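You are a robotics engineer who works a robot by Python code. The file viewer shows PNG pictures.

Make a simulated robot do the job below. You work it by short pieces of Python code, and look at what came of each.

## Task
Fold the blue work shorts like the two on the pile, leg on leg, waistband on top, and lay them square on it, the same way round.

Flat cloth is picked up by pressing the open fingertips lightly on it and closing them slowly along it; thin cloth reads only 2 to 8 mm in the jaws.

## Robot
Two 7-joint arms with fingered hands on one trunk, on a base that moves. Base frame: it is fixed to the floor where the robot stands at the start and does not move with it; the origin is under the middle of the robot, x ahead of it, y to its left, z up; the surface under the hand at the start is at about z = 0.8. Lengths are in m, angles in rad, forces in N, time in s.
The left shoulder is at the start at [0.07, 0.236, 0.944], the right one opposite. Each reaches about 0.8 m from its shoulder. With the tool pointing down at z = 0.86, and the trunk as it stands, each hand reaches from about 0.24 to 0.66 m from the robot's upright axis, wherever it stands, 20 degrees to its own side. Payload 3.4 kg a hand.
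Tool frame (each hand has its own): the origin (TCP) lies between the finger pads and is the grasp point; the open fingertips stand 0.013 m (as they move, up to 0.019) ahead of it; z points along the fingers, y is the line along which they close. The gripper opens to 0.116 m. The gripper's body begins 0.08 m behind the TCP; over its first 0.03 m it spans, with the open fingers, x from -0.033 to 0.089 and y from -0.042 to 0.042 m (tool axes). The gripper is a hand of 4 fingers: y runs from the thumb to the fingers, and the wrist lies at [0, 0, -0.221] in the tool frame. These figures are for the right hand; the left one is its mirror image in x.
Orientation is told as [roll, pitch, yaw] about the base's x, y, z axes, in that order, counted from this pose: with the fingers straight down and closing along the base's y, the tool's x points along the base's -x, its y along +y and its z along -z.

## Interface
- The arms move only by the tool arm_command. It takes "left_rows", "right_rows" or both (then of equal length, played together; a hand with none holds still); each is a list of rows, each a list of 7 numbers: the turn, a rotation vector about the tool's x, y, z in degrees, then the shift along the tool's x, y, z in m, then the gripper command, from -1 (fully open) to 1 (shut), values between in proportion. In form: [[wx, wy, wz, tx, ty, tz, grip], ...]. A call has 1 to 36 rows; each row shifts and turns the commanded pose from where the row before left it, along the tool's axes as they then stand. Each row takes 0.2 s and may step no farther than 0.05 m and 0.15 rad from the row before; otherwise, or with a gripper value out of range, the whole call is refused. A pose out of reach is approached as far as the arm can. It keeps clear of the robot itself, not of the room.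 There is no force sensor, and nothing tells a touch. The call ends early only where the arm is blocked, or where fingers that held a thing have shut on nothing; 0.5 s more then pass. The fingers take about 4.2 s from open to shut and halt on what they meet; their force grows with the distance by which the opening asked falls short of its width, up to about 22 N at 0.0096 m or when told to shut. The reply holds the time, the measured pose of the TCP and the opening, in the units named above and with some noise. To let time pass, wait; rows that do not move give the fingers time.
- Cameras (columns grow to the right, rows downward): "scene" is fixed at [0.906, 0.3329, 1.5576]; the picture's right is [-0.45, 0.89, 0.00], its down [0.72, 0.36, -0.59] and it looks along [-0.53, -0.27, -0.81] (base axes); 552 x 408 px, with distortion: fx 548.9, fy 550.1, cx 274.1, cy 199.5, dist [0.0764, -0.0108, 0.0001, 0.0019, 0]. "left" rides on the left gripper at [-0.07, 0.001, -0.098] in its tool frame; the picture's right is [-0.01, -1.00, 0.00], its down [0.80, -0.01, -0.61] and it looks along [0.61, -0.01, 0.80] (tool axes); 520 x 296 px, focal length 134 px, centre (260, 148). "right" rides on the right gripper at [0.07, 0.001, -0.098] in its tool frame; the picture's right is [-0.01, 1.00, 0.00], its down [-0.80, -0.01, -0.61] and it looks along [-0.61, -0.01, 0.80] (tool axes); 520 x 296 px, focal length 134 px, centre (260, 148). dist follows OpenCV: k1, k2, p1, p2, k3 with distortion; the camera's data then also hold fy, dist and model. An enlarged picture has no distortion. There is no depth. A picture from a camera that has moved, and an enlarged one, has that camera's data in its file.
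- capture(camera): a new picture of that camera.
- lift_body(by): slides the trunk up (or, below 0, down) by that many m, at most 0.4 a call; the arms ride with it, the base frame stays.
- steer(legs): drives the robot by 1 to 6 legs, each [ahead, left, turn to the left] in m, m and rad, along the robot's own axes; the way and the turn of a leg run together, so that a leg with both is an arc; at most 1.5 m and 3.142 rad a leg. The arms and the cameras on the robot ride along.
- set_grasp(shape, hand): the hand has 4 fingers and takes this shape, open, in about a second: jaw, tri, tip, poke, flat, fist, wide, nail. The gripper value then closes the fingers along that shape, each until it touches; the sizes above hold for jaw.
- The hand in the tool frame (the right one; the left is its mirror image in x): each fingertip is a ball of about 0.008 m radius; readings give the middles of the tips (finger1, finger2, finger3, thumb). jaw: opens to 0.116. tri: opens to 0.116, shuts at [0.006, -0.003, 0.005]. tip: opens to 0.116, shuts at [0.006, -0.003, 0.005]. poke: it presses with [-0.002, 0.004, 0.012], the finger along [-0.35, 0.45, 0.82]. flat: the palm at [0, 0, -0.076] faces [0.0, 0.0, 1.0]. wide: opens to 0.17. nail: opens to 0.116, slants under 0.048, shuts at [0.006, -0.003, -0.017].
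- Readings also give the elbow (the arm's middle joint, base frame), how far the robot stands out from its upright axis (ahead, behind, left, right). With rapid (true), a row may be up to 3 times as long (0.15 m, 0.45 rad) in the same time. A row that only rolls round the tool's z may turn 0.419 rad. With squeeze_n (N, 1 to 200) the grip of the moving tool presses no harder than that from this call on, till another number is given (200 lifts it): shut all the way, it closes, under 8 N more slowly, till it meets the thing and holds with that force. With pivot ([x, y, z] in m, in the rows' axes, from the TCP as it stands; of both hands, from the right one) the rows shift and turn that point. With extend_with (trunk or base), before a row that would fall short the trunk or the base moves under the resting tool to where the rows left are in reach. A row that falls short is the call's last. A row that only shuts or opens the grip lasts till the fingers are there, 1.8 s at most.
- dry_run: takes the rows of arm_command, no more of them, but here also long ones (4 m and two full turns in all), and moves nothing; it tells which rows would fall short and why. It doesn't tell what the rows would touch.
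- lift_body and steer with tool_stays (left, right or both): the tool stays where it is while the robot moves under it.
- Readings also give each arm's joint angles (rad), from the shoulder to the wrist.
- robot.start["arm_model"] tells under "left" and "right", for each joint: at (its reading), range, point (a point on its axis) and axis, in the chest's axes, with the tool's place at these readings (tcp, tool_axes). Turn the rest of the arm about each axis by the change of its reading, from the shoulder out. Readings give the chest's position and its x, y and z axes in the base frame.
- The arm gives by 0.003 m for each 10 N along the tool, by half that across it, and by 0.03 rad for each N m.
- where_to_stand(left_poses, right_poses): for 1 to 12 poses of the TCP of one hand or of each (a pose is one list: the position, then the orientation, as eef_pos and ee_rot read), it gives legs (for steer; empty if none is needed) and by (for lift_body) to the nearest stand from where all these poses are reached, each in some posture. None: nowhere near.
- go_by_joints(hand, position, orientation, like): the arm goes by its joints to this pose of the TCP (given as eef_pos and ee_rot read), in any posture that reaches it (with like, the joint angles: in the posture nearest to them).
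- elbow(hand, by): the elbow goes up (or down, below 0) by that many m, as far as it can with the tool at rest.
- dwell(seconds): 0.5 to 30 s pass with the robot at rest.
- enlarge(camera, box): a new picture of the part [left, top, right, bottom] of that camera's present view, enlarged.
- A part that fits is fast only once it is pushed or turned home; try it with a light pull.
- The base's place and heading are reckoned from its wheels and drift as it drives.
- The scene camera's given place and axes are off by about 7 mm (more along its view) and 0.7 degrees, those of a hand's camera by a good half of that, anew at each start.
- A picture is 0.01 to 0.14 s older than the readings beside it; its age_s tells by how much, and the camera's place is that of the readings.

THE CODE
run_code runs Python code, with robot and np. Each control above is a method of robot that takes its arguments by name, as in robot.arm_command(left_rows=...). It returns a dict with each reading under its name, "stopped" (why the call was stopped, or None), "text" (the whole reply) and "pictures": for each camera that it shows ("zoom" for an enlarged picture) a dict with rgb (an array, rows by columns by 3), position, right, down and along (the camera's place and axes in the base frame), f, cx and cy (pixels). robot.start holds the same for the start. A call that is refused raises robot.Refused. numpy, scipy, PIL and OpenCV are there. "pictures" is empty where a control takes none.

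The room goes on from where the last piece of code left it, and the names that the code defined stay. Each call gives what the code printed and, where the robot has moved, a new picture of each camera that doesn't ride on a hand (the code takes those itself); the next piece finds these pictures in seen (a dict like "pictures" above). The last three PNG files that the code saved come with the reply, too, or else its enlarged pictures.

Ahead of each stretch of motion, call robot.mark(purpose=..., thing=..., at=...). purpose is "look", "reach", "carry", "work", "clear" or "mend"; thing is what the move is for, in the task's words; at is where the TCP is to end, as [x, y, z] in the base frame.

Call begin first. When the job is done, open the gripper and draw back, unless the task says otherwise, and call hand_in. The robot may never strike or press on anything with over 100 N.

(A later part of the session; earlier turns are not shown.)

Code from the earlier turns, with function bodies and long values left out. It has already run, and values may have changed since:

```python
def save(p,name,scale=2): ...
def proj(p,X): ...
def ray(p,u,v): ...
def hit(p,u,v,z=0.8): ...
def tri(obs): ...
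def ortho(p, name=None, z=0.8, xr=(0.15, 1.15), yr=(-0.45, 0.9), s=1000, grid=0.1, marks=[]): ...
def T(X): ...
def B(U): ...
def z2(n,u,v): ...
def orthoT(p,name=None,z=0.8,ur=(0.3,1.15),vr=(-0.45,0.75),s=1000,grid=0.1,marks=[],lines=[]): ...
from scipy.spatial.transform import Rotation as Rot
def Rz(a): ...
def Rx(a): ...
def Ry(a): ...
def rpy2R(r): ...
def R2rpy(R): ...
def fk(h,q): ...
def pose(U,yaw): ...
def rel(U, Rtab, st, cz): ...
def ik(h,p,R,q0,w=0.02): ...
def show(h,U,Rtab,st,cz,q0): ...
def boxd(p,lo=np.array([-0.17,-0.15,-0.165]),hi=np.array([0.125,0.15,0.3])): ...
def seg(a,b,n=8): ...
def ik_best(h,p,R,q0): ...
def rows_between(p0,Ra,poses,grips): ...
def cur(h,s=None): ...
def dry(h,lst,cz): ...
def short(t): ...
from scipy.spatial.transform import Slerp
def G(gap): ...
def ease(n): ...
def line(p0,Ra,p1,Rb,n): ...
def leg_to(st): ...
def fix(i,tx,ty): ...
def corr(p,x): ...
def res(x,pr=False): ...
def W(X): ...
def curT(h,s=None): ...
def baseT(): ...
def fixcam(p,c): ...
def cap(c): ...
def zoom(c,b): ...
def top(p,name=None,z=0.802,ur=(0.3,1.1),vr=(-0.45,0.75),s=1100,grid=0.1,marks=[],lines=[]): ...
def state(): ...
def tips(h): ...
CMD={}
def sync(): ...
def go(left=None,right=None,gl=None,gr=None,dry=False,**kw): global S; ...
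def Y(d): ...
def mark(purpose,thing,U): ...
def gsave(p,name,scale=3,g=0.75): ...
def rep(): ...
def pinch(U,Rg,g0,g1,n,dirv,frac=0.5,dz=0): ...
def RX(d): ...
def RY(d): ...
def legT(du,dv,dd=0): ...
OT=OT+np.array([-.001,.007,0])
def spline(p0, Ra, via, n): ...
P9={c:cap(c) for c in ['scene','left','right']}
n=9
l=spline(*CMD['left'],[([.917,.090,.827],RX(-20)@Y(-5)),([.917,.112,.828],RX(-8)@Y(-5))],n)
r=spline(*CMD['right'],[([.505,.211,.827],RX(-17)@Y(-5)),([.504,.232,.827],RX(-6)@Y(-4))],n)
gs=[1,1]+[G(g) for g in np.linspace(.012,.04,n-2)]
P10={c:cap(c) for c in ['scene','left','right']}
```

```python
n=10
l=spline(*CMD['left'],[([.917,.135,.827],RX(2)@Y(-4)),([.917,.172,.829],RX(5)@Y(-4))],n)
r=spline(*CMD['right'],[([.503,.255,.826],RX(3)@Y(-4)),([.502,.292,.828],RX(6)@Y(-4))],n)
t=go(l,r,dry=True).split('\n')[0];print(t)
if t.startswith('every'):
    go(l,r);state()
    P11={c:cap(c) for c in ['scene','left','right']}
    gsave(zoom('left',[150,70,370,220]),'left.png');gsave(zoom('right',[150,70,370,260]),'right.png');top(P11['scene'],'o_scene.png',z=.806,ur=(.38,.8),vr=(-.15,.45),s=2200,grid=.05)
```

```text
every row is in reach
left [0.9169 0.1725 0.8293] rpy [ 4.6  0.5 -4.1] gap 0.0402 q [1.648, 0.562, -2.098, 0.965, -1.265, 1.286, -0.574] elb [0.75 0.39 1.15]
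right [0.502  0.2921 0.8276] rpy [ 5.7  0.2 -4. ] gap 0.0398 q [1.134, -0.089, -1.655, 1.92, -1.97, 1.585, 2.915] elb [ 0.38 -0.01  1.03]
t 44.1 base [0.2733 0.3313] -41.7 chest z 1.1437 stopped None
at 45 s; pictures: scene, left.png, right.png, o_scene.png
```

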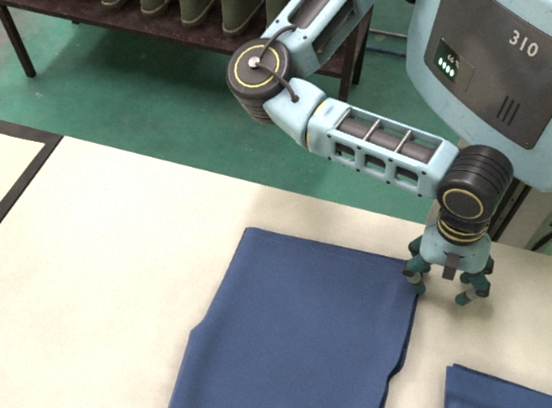

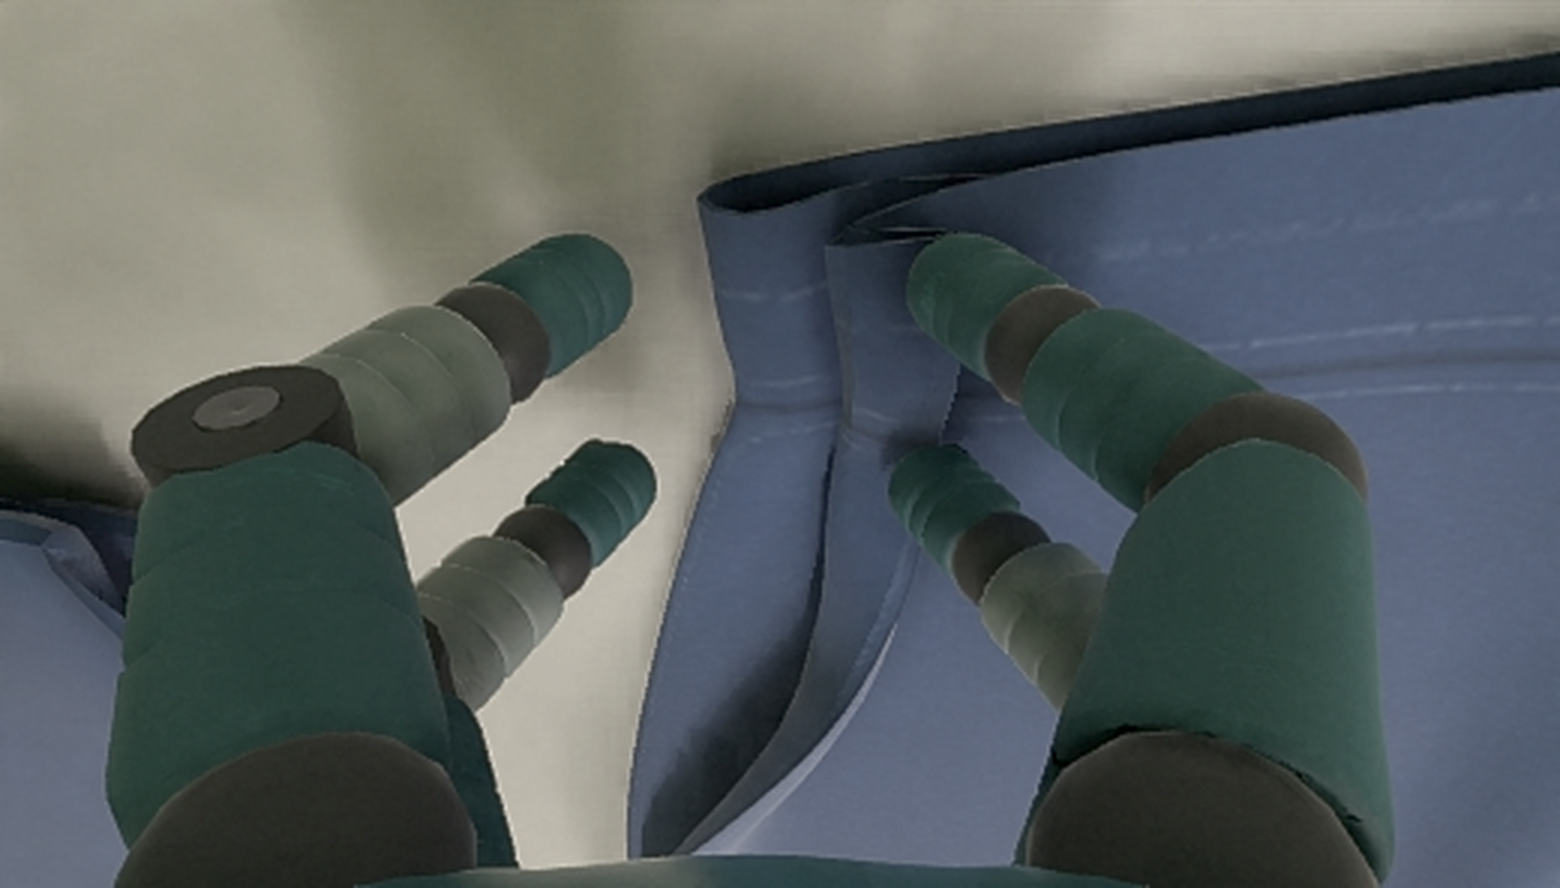

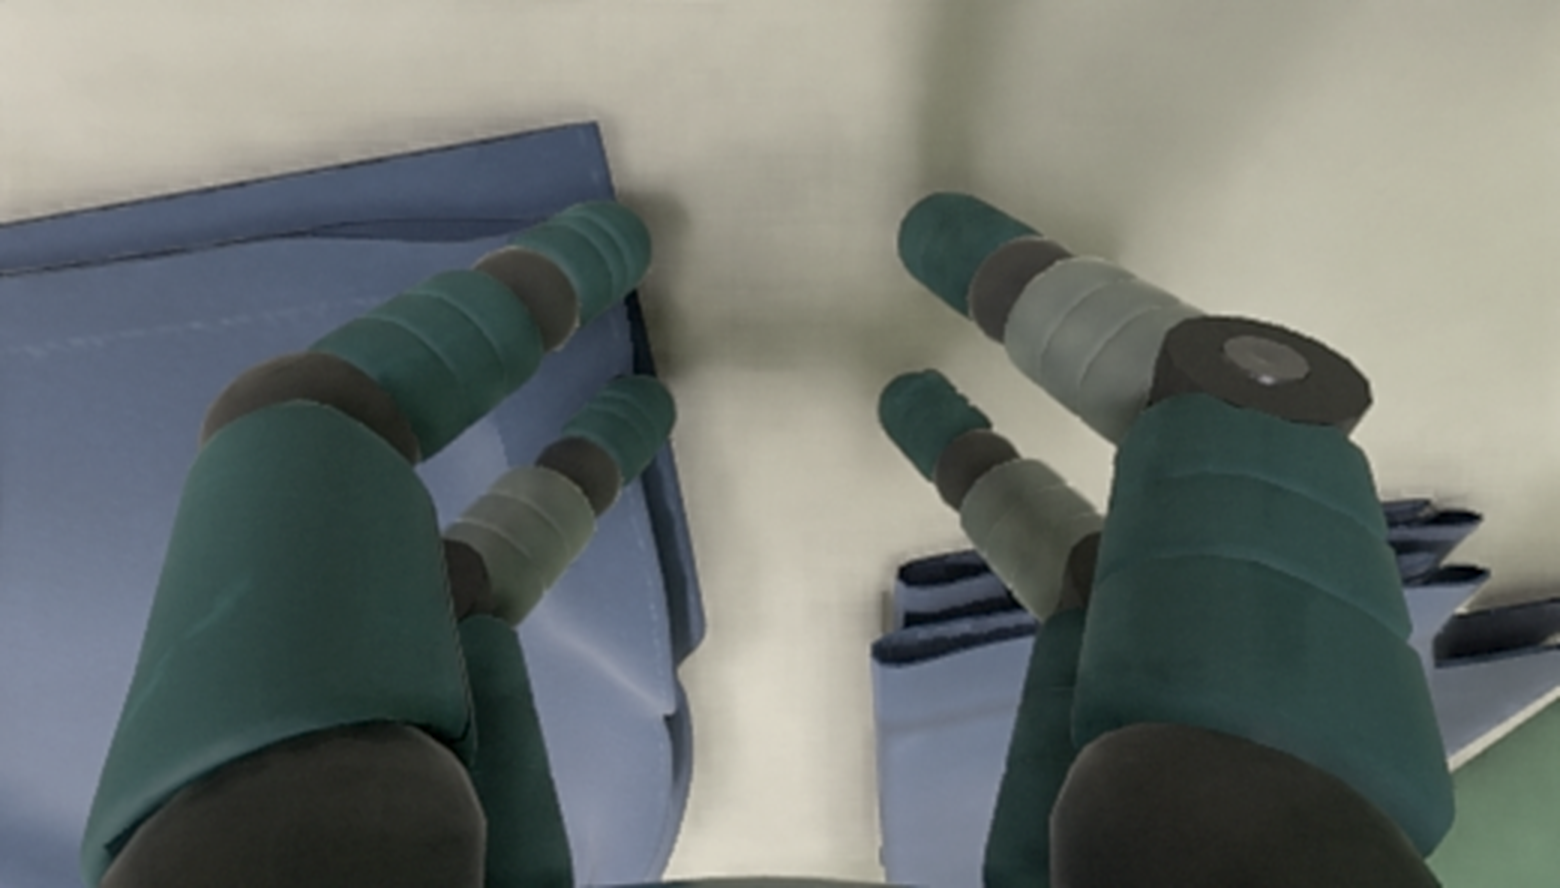

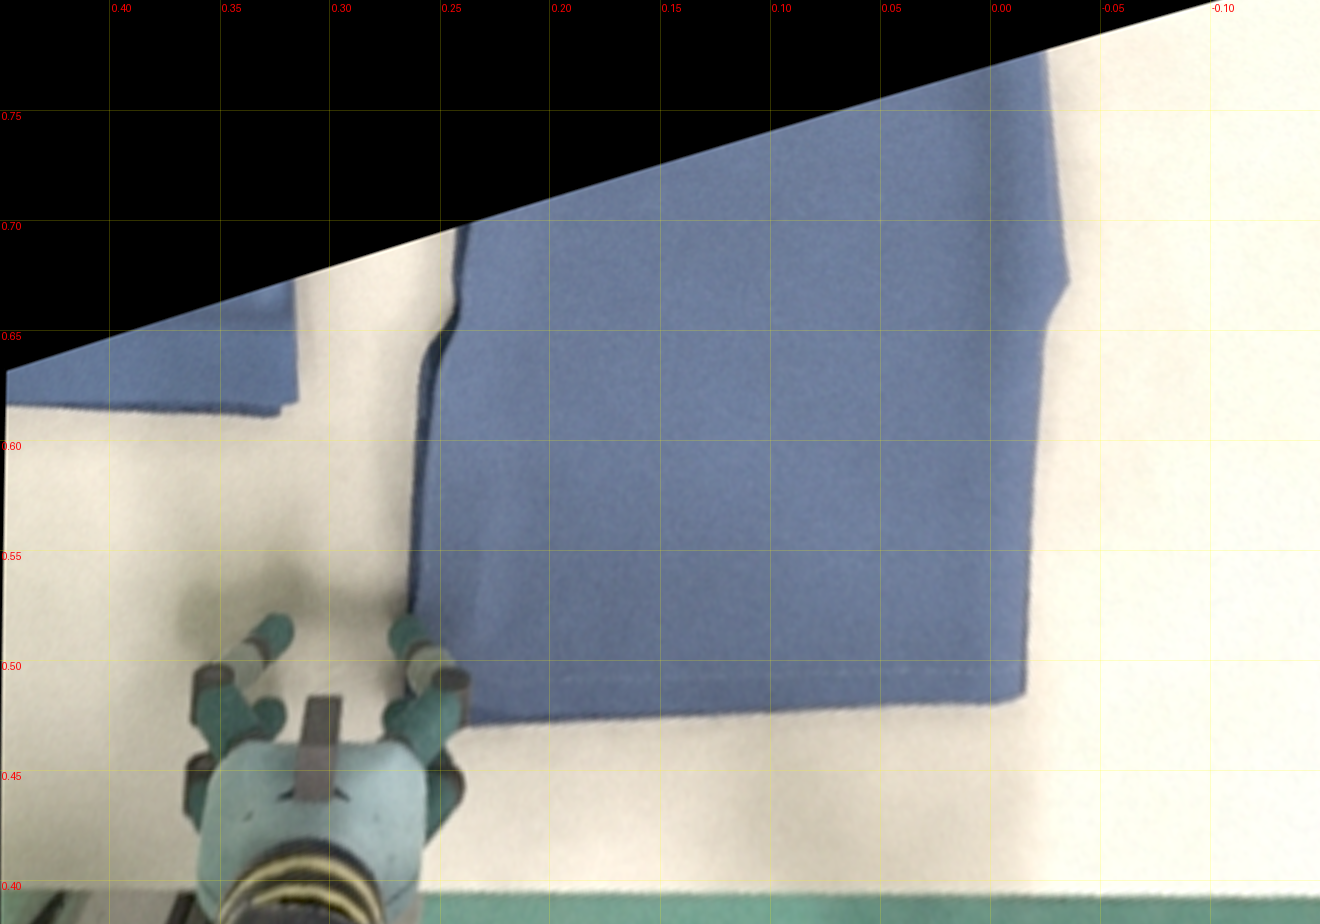

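```python
mark('clear','blue work shorts, folded leg on leg',[.90,.17,.92])
l=spline(*CMD['left'],[([.917,.176,.855],RX(3)@Y(-2)),([.90,.17,.92],Y(5))],6)
r=spline(*CMD['right'],[([.503,.292,.853],RX(5)@Y(-2)),([.52,.25,.92],RX(3)@Y(8))],6)
t=go(l,r,dry=True).split('\n')[0];print(t)
if t.startswith('every'):
    go(l,r);state()
    P12={c:cap(c) for c in ['scene','left','right']}
    gsave(zoom('left',[180,50,400,200]),'left.png');top(P12['left'],'o_left.png',z=.81,ur=(.7,1.0),vr=(-.1,.4),s=2800,grid=.05);top(P12['right'],'o_right.png',z=.806,ur=(.4,.8),vr=(-.1,.65),s=1900,grid=.05)
```

```text
every row is in reach
left [0.8998 0.1709 0.9201] rpy [-0.2  0.   5.1] gap 0.0392 q [1.883, 0.7, -2.103, 1.225, -1.23, 1.349, -0.325] elb [0.75 0.44 1.2 ]
right [0.5202 0.2509 0.9197] rpy [ 2.7 -0.6  7.8] gap 0.0398 q [1.332, -0.054, -1.45, 1.957, -1.737, 1.735, 2.681] elb [ 0.39 -0.03  1.08]
t 46.8 base [0.2733 0.3313] -41.7 chest z 1.1439 stopped None
at 47 s; pictures: scene, left.png, o_left.png, o_right.png
```

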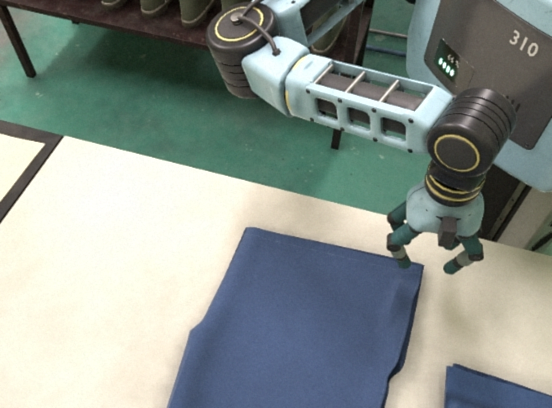

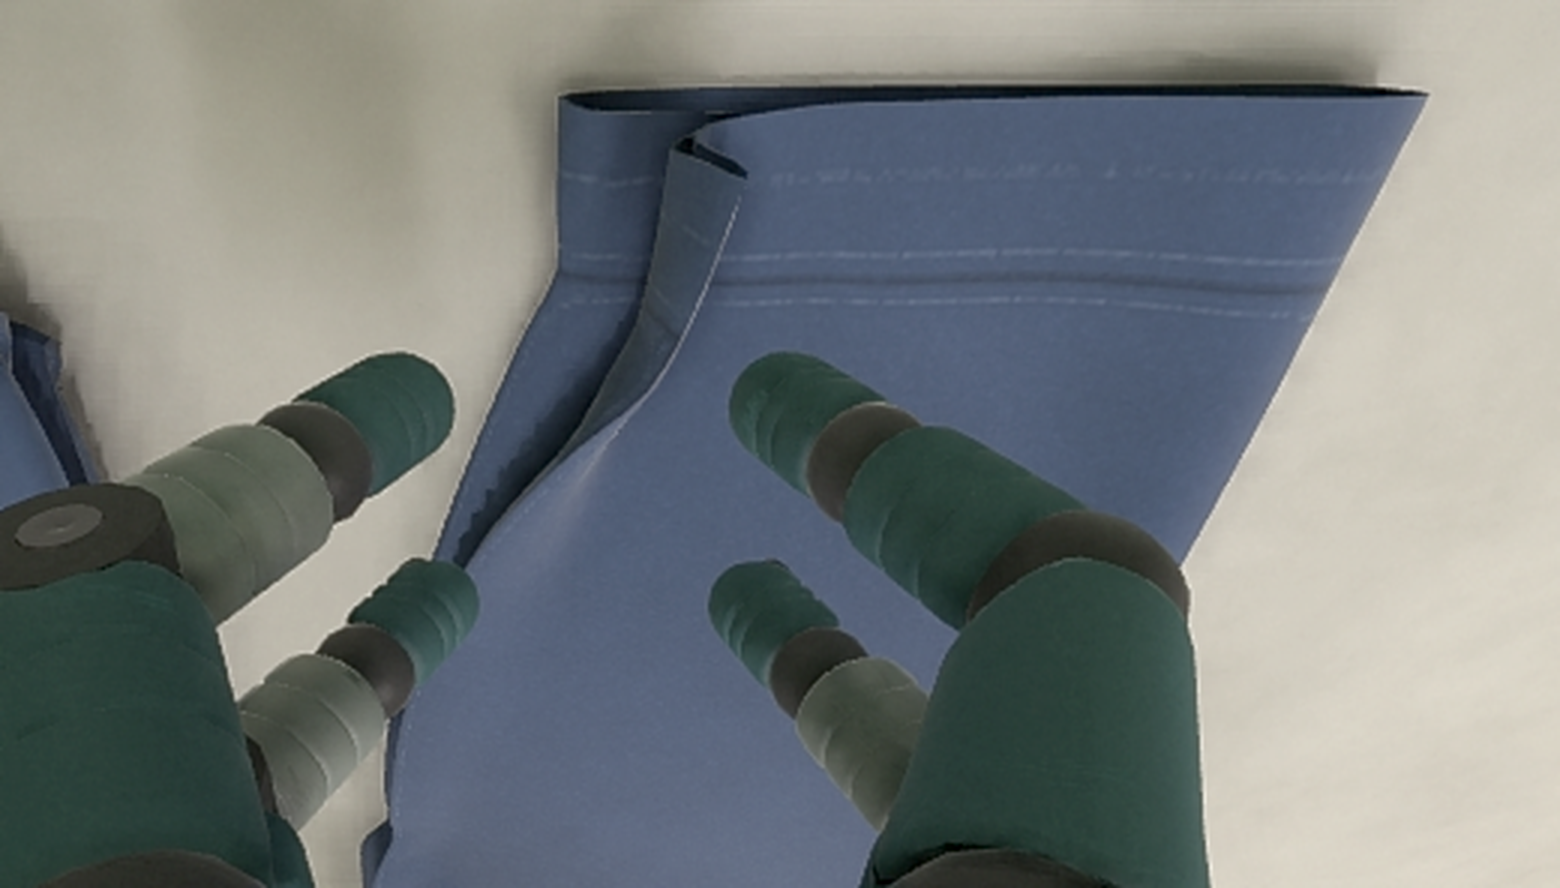

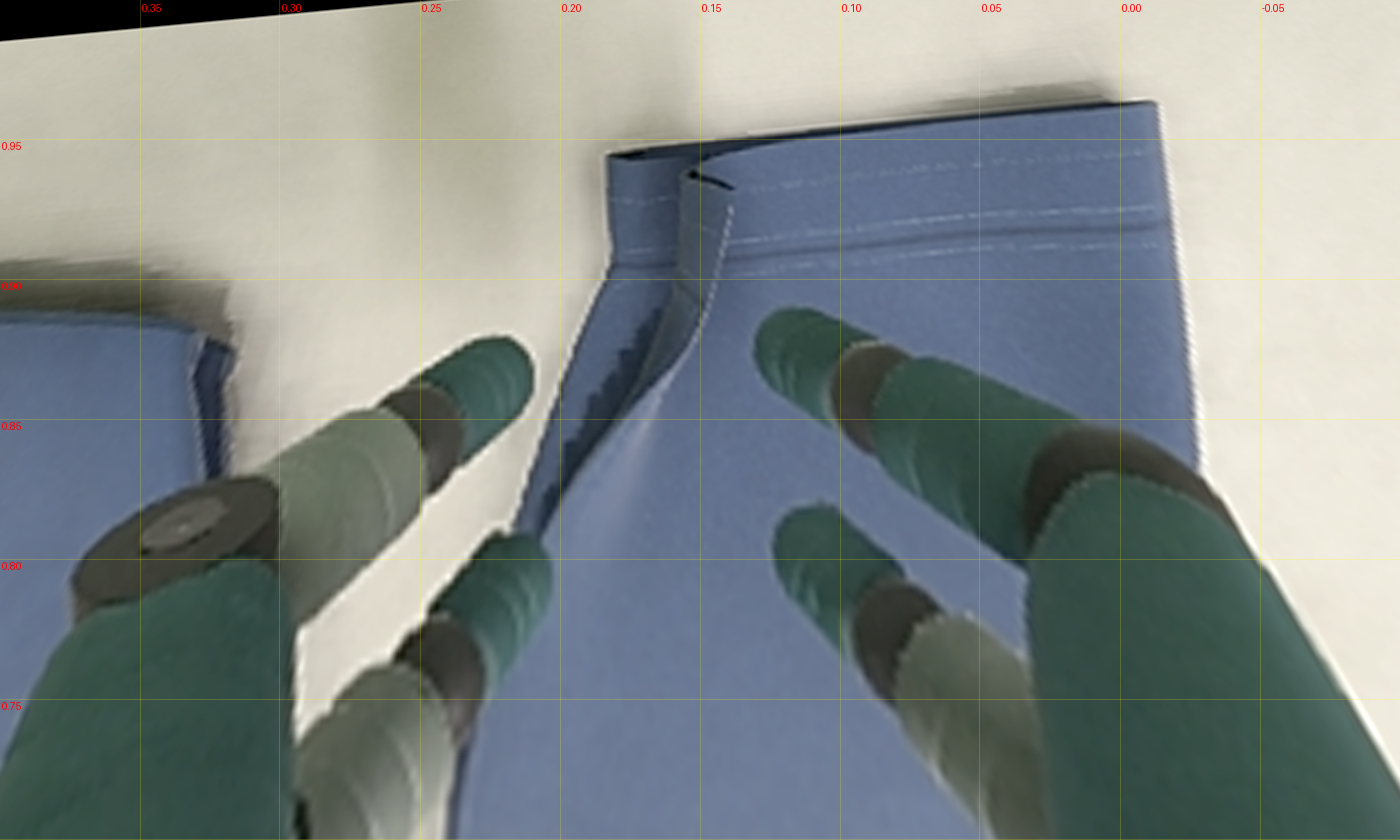

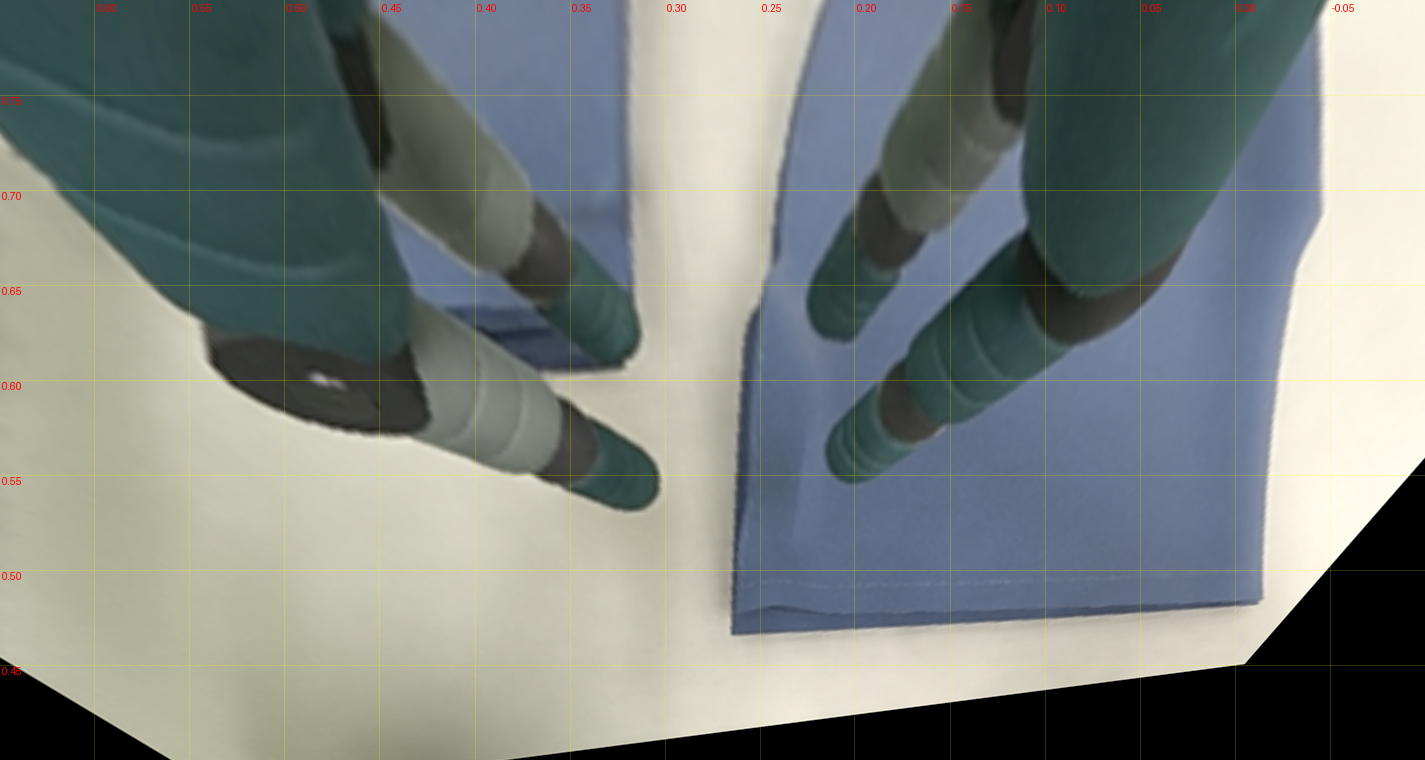

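```python
mark('mend','curled waistband corner of the shorts',[.914,.198,.837])
Rm=RX(8)@Y(3)
l=spline(*CMD['left'],[([.914,.149,.86],Rm),([.916,.147,.833],Rm)],6)
l+=[(np.array(p),Rm) for p in [[.916,.152,.831],[.916,.160,.831],[.915,.169,.832],[.915,.178,.8335],[.914,.186,.835],[.914,.193,.836],[.914,.198,.836]]]
go(l);state()
gsave(zoom('left',[180,60,370,180]),'left.png')
```

```text
left [0.9132 0.1976 0.8363] rpy [ 8.  -0.4  3. ] gap 0.0392 q [1.7, 0.616, -2.145, 1.066, -1.286, 1.319, -0.414] elb [0.75 0.41 1.16]
right [0.5191 0.2501 0.919 ] rpy [ 2.7 -0.6  7.8] gap 0.0398 q [1.33, -0.051, -1.45, 1.962, -1.738, 1.733, 2.683] elb [ 0.39 -0.03  1.08]
t 50.0 base [0.2733 0.3313] -41.7 chest z 1.1439 stopped None
at 50 s; pictures: scene, left.png
```

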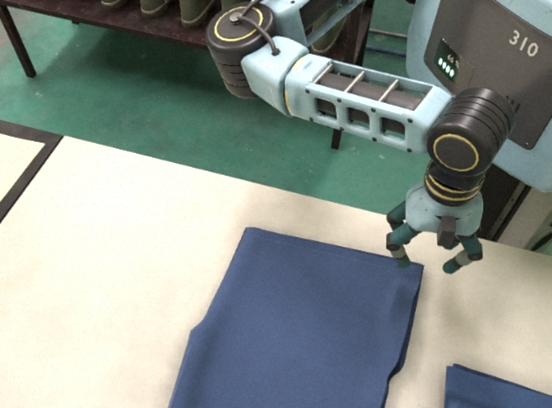

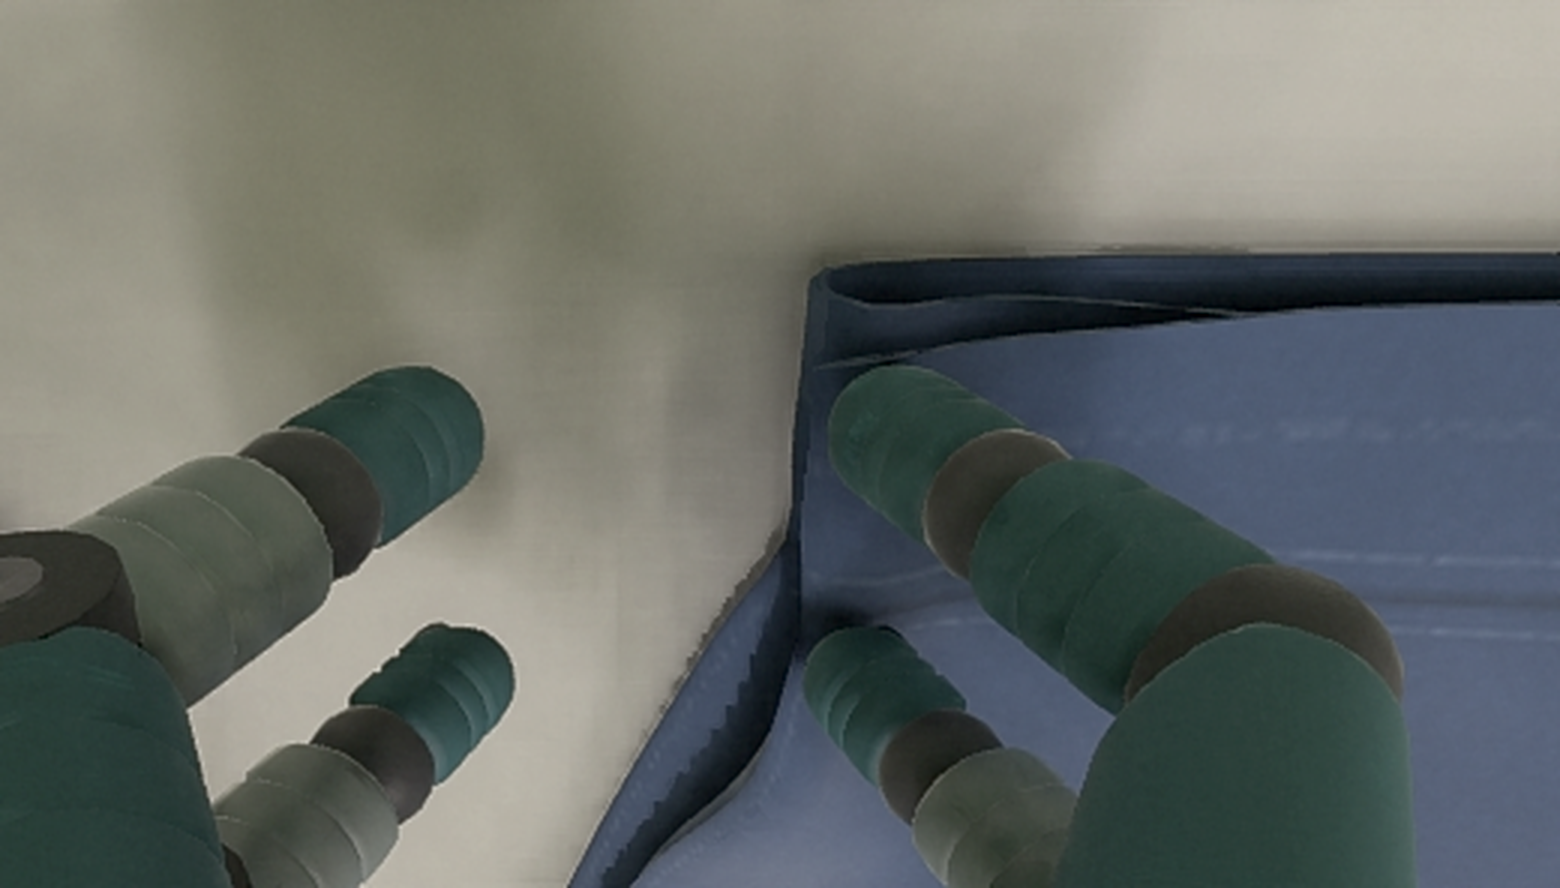

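```python
def relto(U,R,st):
    # pose for the stand st -> same pose relative to the trunk, at the present stand
    b=baseT();Rd=Rz(b[2]-st[2]);return (Rd@(np.array(U,float)-[st[0],st[1],0])+[b[0],b[1],0],Rd@R)
def ax(o,a,deg,z,lat=0): 
    d=Rz(np.radians(deg));return np.array([o[0],o[1],0])+d@np.array([a,lat,0])+[0,0,z]
st2=(.341,.042,np.radians(4));st3=(*ax(st2,-.29,4,0)[:2],st2[2])
def Hd(yaw,pitch=0,roll=0): return Rz(np.radians(yaw))@RY(pitch)@RX(roll)@Y(90)
for sep,ro in [(.132,0),(.14,0),(.132,4)]:
    W_={}
    for h,sg in [('left',1),('right',-1)]:
        o=(.925,.083);la=sg*sep/2
        W_[h]=[relto(ax(o,-.01,4,.95,la),Hd(4,0,-sg*ro),st2),relto(ax(o,0,4,.812,la),Hd(4,0,-sg*ro),st2),relto(ax(o,-.025,4,.812,la),Hd(4,0,-sg*ro),st2),relto(ax(o,-.105,4,.955,la),Hd(4,-10,-sg*ro),st2),
               relto(ax(o,-.475,4,.83,la),Hd(4,-35,-sg*ro),st3),relto(ax(o,-.55,4,.83,la),Hd(4,0,-sg*ro),st3)]
    print(sep,ro,[t[:300] for t in go(W_['left'],W_['right'],dry=True).split('\n') if 'fingertips' not in t])
```

```text
0.132 0 ['every row is in reach']
0.14 0 ['every row is in reach']
0.132 4 ['every row is in reach']
at 50 s; pictures: scene
```

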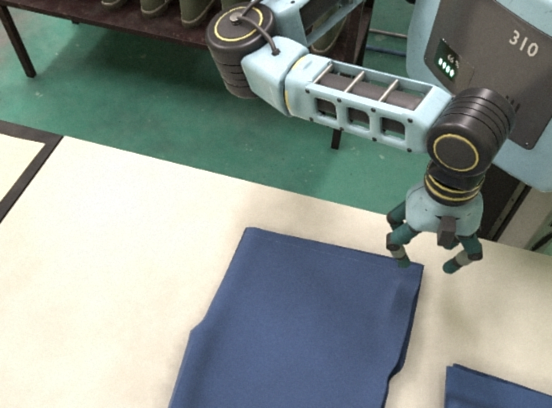

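```python
for sep,ro in [(.06,0),(.09,0),(.10,0),(.11,0),(.12,0)]:
    W_={}
    for h,sg in [('left',1),('right',-1)]:
        o=(.925,.083);la=sg*sep/2
        W_[h]=[relto(ax(o,-.01,4,.95,sg*.09),Hd(4,0,-sg*ro),st2),relto(ax(o,0,4,.812,la),Hd(4,0,-sg*ro),st2),relto(ax(o,-.475,4,.83,la),Hd(4,-35,-sg*ro),st3)]
    print(sep,ro,[t[:200] for t in go(W_['left'],W_['right'],dry=True).split('\n') if 'fingertips' not in t])
```

```text
0.06 0 ['left hand would fall short: row 2, 3 (row 2: the arm would meet the other arm; short by 0.02 m and 0.0 rad; the last pose is in reach with the trunk moved by 0.15 m; with extend_with the robot looks f', 'right hand would fall short: row 2, 3 (row 2: the arm would meet the other arm; short by 0.019 m and 0.0 rad; another posture of the arm reaches the last pose; with extend_with the robot looks for a p']
0.09 0 ['every row is in reach']
0.1 0 ['every row is in reach']
0.11 0 ['every row is in reach']
0.12 0 ['every row is in reach']
at 50 s; pictures: scene
```

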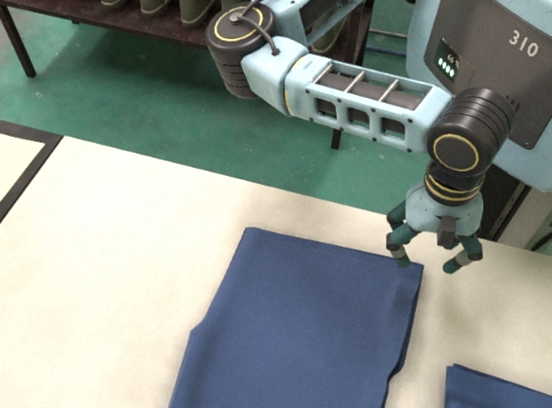

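```python
go([(np.array([.914,.199,.831]),Rm),(np.array([.914,.199,.827]),Rm)])
mark('reach','waistband of the shorts',[.925,.083,.815])
o=(.925,.083)
tl=relto(ax(o,-.01,4,.94,.068),Hd(4),st2);tr=relto(ax(o,-.01,4,.94,-.068),Hd(4),st2)
l=spline(*CMD['left'],[([.908,.196,.87],RX(4)@Y(8)),([.86,.13,.93],Y(25)),tl],15)
r=line(*CMD['right'],*tr,15)
gs=[G(.04)]*3+[G(.064)]*12
t=go(l,r,gs,gs,dry=True).split('\n')[0];print(t)
assert t.startswith('every')
go(l,r,gs,gs);state()
P13={c:cap(c) for c in ['scene','left','right']}
b=baseT()
S=robot.steer(legs=[legT(st2[0]-b[0],st2[1]-b[1],np.degrees(st2[2]-b[2]))]);sync();state()
P14={c:cap(c) for c in ['scene','left','right']}
top(P14['left'],'o_left.png',z=.808,ur=(.4,1.1),vr=(-.2,.6),s=1500,grid=.05);top(P14['right'],'o_right.png',z=.808,ur=(.4,1.1),vr=(-.2,.7),s=1500,grid=.05);top(P14['scene'],'o_scene.png',z=.806,ur=(.38,.8),vr=(-.15,.45),s=2200,grid=.05)
```

```text
every row is in reach
left [ 0.7471 -0.0016  0.9405] rpy [ 0.  -0.2 48.4] gap 0.0638 q [1.866, 0.148, -2.056, 1.021, -1.089, 1.372, 0.759] elb [0.69 0.3  1.21]
right [ 0.6573 -0.1022  0.9404] rpy [ 0.1  0.1 48.1] gap 0.064 q [1.513, 0.211, -1.391, 1.025, -1.709, 1.684, 0.799] elb [ 0.35 -0.09  1.13]
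t 55.1 base [0.2733 0.3313] -41.7 chest z 1.1437 stopped None
left [0.9127 0.1417 0.9408] rpy [ 0.   0.2 92.8] gap 0.0638 q [1.868, 0.155, -2.053, 1.028, -1.087, 1.368, 0.757] elb [0.66 0.32 1.21]
right [0.9193 0.0069 0.9402] rpy [ 0.1  0.1 92.5] gap 0.064 q [1.513, 0.209, -1.391, 1.023, -1.709, 1.684, 0.799] elb [ 0.69 -0.2   1.13]
t 57.9 base [0.3369 0.0512] 2.4 chest z 1.1437 stopped None
at 58 s; pictures: scene, o_left.png, o_right.png, o_scene.png
```

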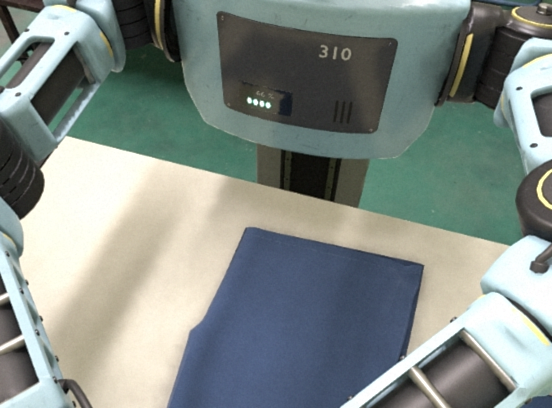

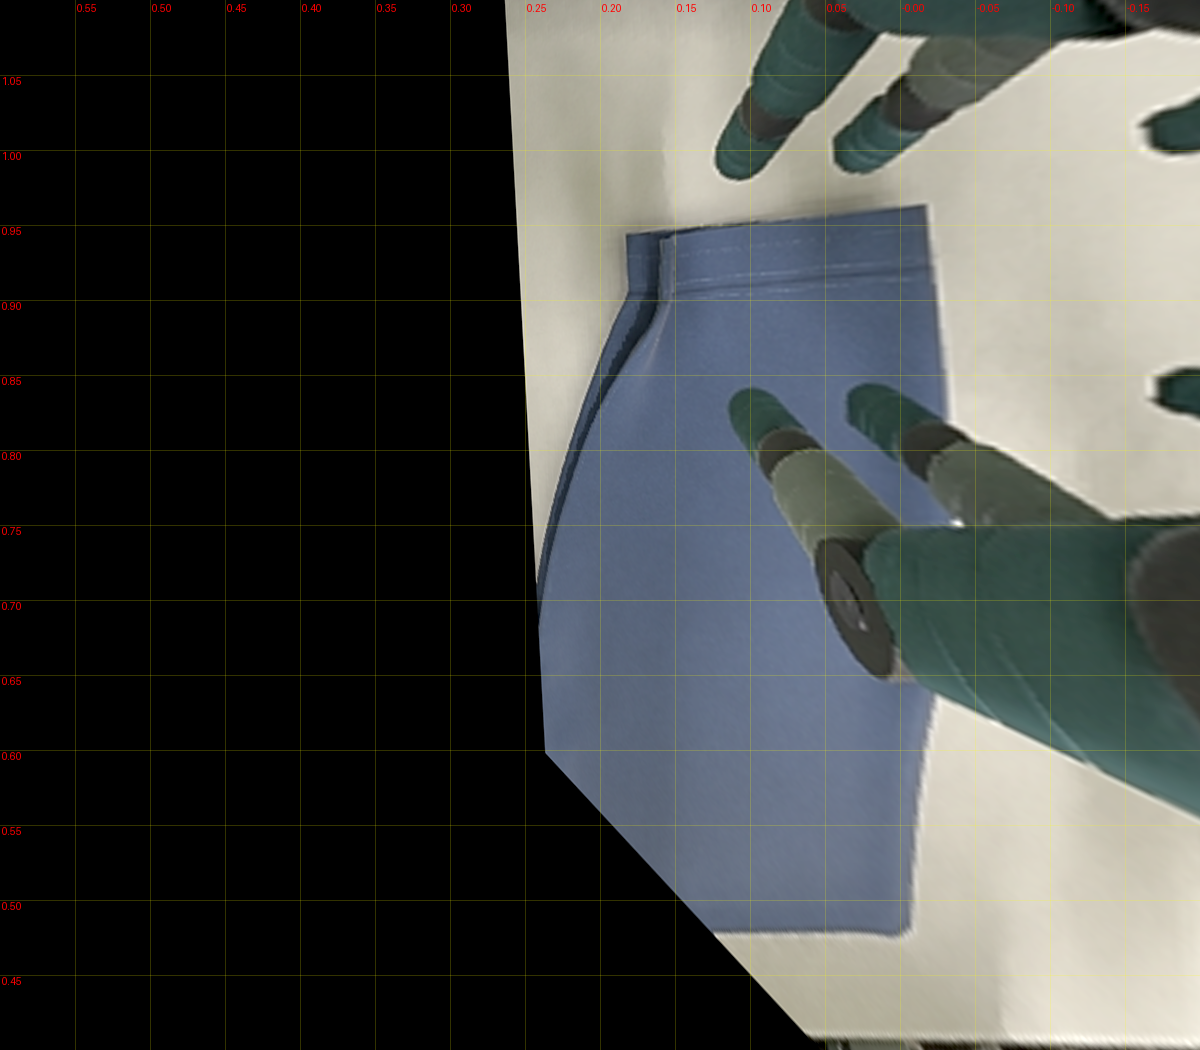

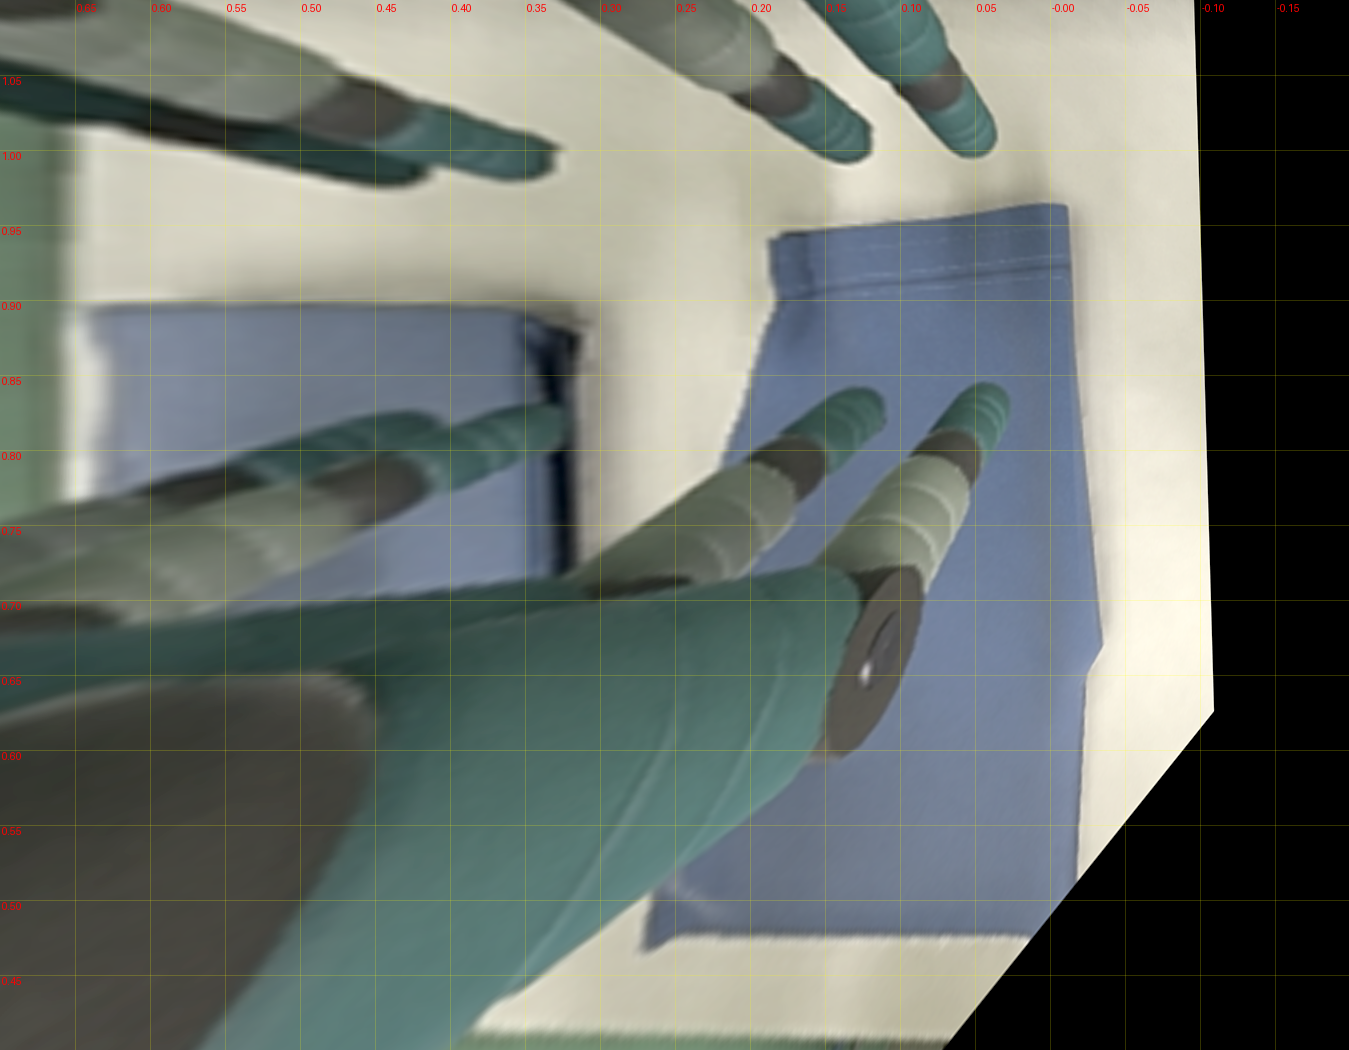

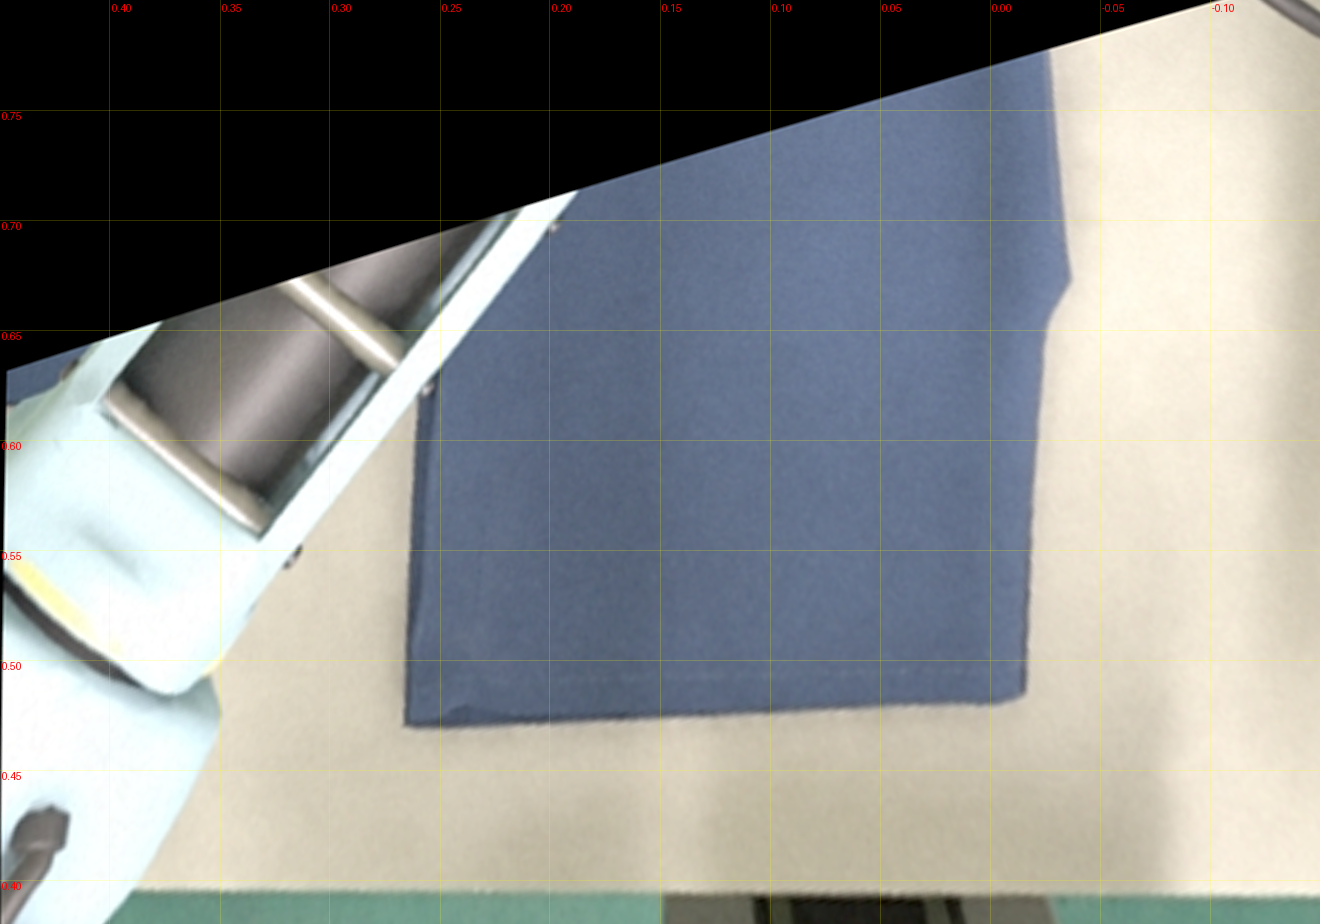

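```python
def zoom_at(c,p,U,w,h=None):
    u,v=proj(p,np.array(U,float));h=h or w*296/520
    Hh,Ww=p['rgb'].shape[:2]
    x0=np.clip(u-w/2,0,Ww-w);y0=np.clip(v-h/2,0,Hh-h)
    return zoom(c,[x0,y0,x0+w,y0+h])
ZL=zoom_at('left',P14['left'],[.92,.16,.815],100);ZR=zoom_at('right',P14['right'],[.93,.14,.815],90)
gsave(ZL,'z1.png',2);gsave(ZR,'z2.png',2)
ZR2=zoom_at('right',P14['right'],[.93,.01,.815],100);gsave(ZR2,'z3.png',2)
```

```text
at 58 s; pictures: z1.png, z2.png, z3.png
```

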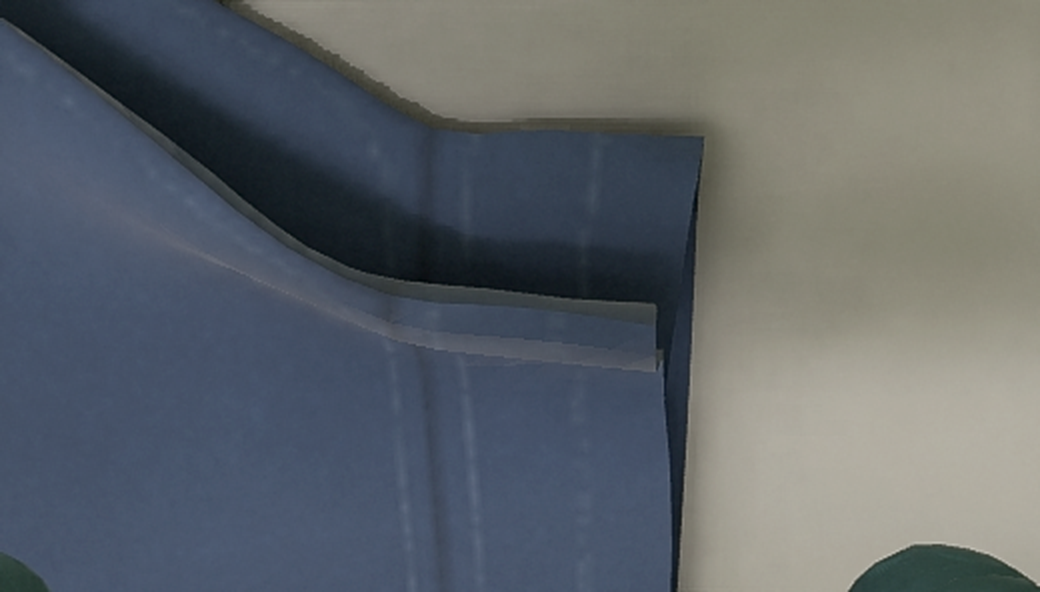

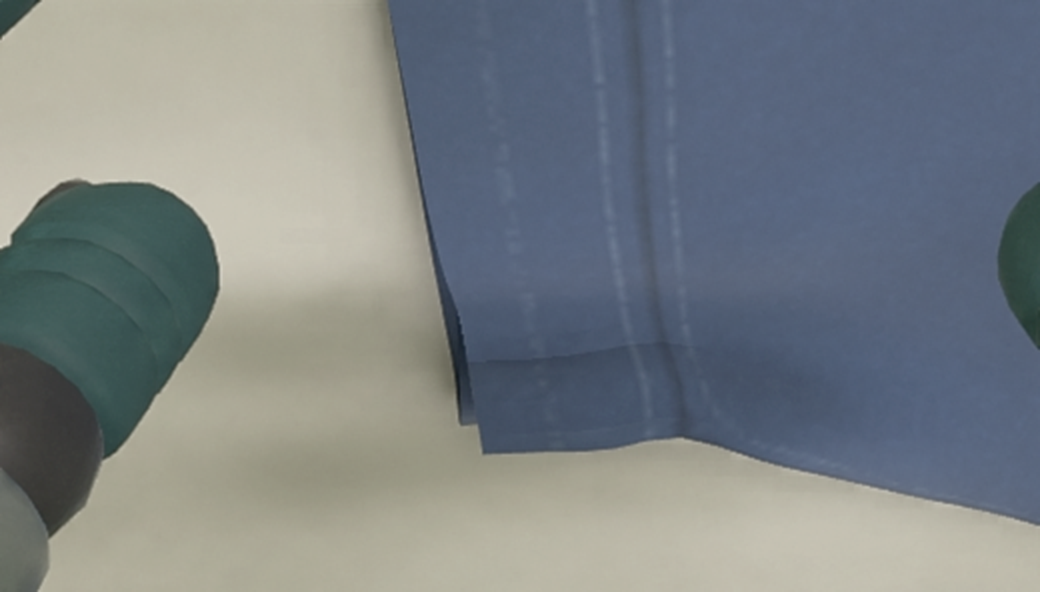

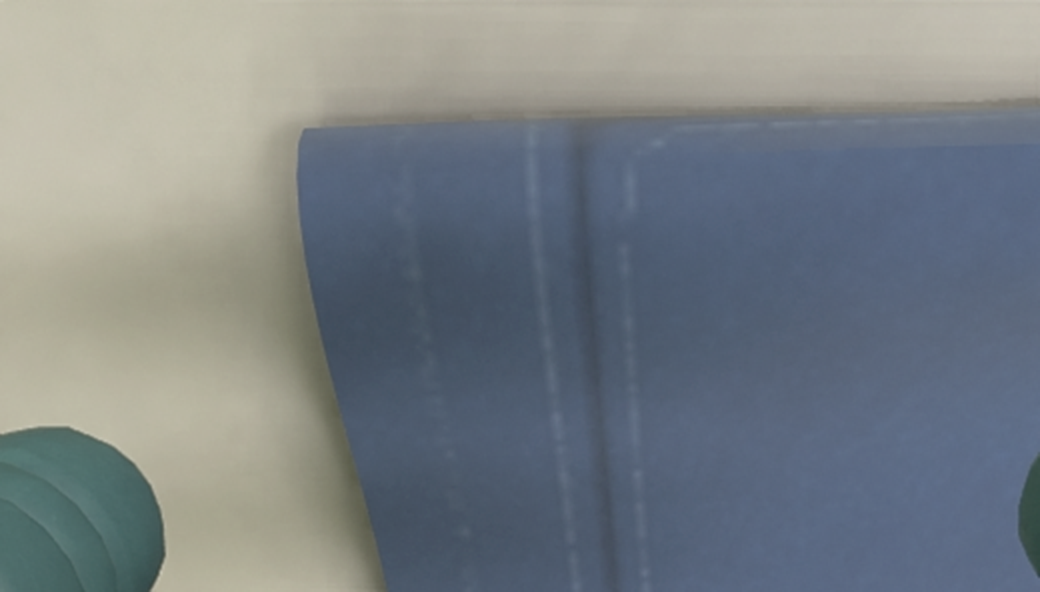

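```python
print('flap tip',tri([(ZL,656/2,305/2),(ZR,483/2,453/2)]))
print('flap crease',tri([(ZL,658/2,370/2),(ZR,469/2,362/2)]))
print('lower corner',tri([(ZL,703/2,137/2),(ZR,460/2,423/2)]))
print('flap seam',tri([(ZL,395/2,282/2),(ZR,683/2,437/2)]))
print('fold corner',hit(ZR2,303/2,130/2,.808),hit(ZR2,385/2,590/2,.804))
print(tips('left'),tips('right'))
```

```text
flap tip (array([0.9381, 0.1644, 0.8312]), [4.718324091687157e-05, 4.718324091662477e-05])
flap crease (array([0.9413, 0.1524, 0.8191]), [8.689025052115988e-05, 8.689025052123936e-05])
lower corner (array([0.9449, 0.182 , 0.8074]), [0.00017996513588864856, 0.00017996513588827652])
flap seam (array([0.9006, 0.1642, 0.8265]), [0.0006475186769207839, 0.0006475186769205749])
fold corner [ 0.9624 -0.0112  0.808 ] [0.9561 0.0676 0.804 ]
[[0.8721 0.1583 0.9358]
 [0.8735 0.1205 0.9361]
 [0.9537 0.1246 0.936 ]
 [0.9516 0.163  0.9364]] [[ 0.8792 -0.0139  0.9356]
 [ 0.8786  0.0246  0.9358]
 [ 0.959   0.0273  0.935 ]
 [ 0.96   -0.0098  0.9348]]
at 58 s; pictures: none, as the robot has not moved
```

```python
S=robot.lift_body(by=-.08);sync();state()
GL=np.array([.9185,.143,.8165]);GN=np.array([.929,.0215,.8165])
RL2=Hd(3.5,3);RR2=Hd(5,3)
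l=spline(*CMD['left'],[(GL+[0,-.001,.02],RL2),(GL,RL2)],6);r=spline(*CMD['right'],[(GN+[0,0,.02],RR2),(GN,RR2)],6)
t=go(l,r,dry=True).split('\n')[0];print(t)
assert t.startswith('every')
go(l,r);rep();state()
for h in ['left','right']:
    gsave(zoom(h,[170,65,350,167]),'z_%s.png'%h,2)
```

```text
left [0.9117 0.1423 0.8613] rpy [-0.   0.2 92.9] gap 0.0638 q [1.874, 0.155, -2.059, 1.031, -1.079, 1.368, 0.756] elb [0.66 0.32 1.13]
right [0.9186 0.0072 0.8616] rpy [ 0.   0.1 92.5] gap 0.064 q [1.522, 0.209, -1.395, 1.023, -1.702, 1.686, 0.801] elb [ 0.69 -0.2   1.05]
t 59.5 base [0.337  0.0511] 2.4 chest z 1.0617 stopped None
every row is in reach
left cmd [0.9185 0.143  0.8165] dev mm [ 0.6 -0.8  0.3] rot [-0.1 -0.2 -0.2] gap 0.0638 tips [[-18.6, 39.8, 4.9], [19.3, 40.2, 4.8], [19.1, -40.1, 4.9], [-19.4, -39.9, 4.3]]
right cmd [0.929  0.0215 0.8165] dev mm [ 0.4 -0.2 -0.7] rot [-0.12  0.08  0.02] gap 0.064 tips [[19.0, 40.9, 4.7], [-19.5, 39.9, 4.4], [-18.7, -40.6, 5.1], [18.4, -40.0, 5.4]]
left [0.9191 0.1422 0.8168] rpy [ 2.8  0.1 93.3] gap 0.0638 q [1.752, 0.086, -2.068, 0.864, -1.079, 1.372, 0.686] elb [0.67 0.3  1.1 ]
right [0.9294 0.0213 0.8158] rpy [ 3.1  0.1 95. ] gap 0.064 q [1.471, 0.058, -1.429, 0.749, -1.709, 1.632, 0.641] elb [ 0.69 -0.16  1.04]
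t 61.3 base [0.3369 0.0511] 2.4 chest z 1.0617 stopped None
at 61 s; pictures: scene, z_left.png, z_right.png
```

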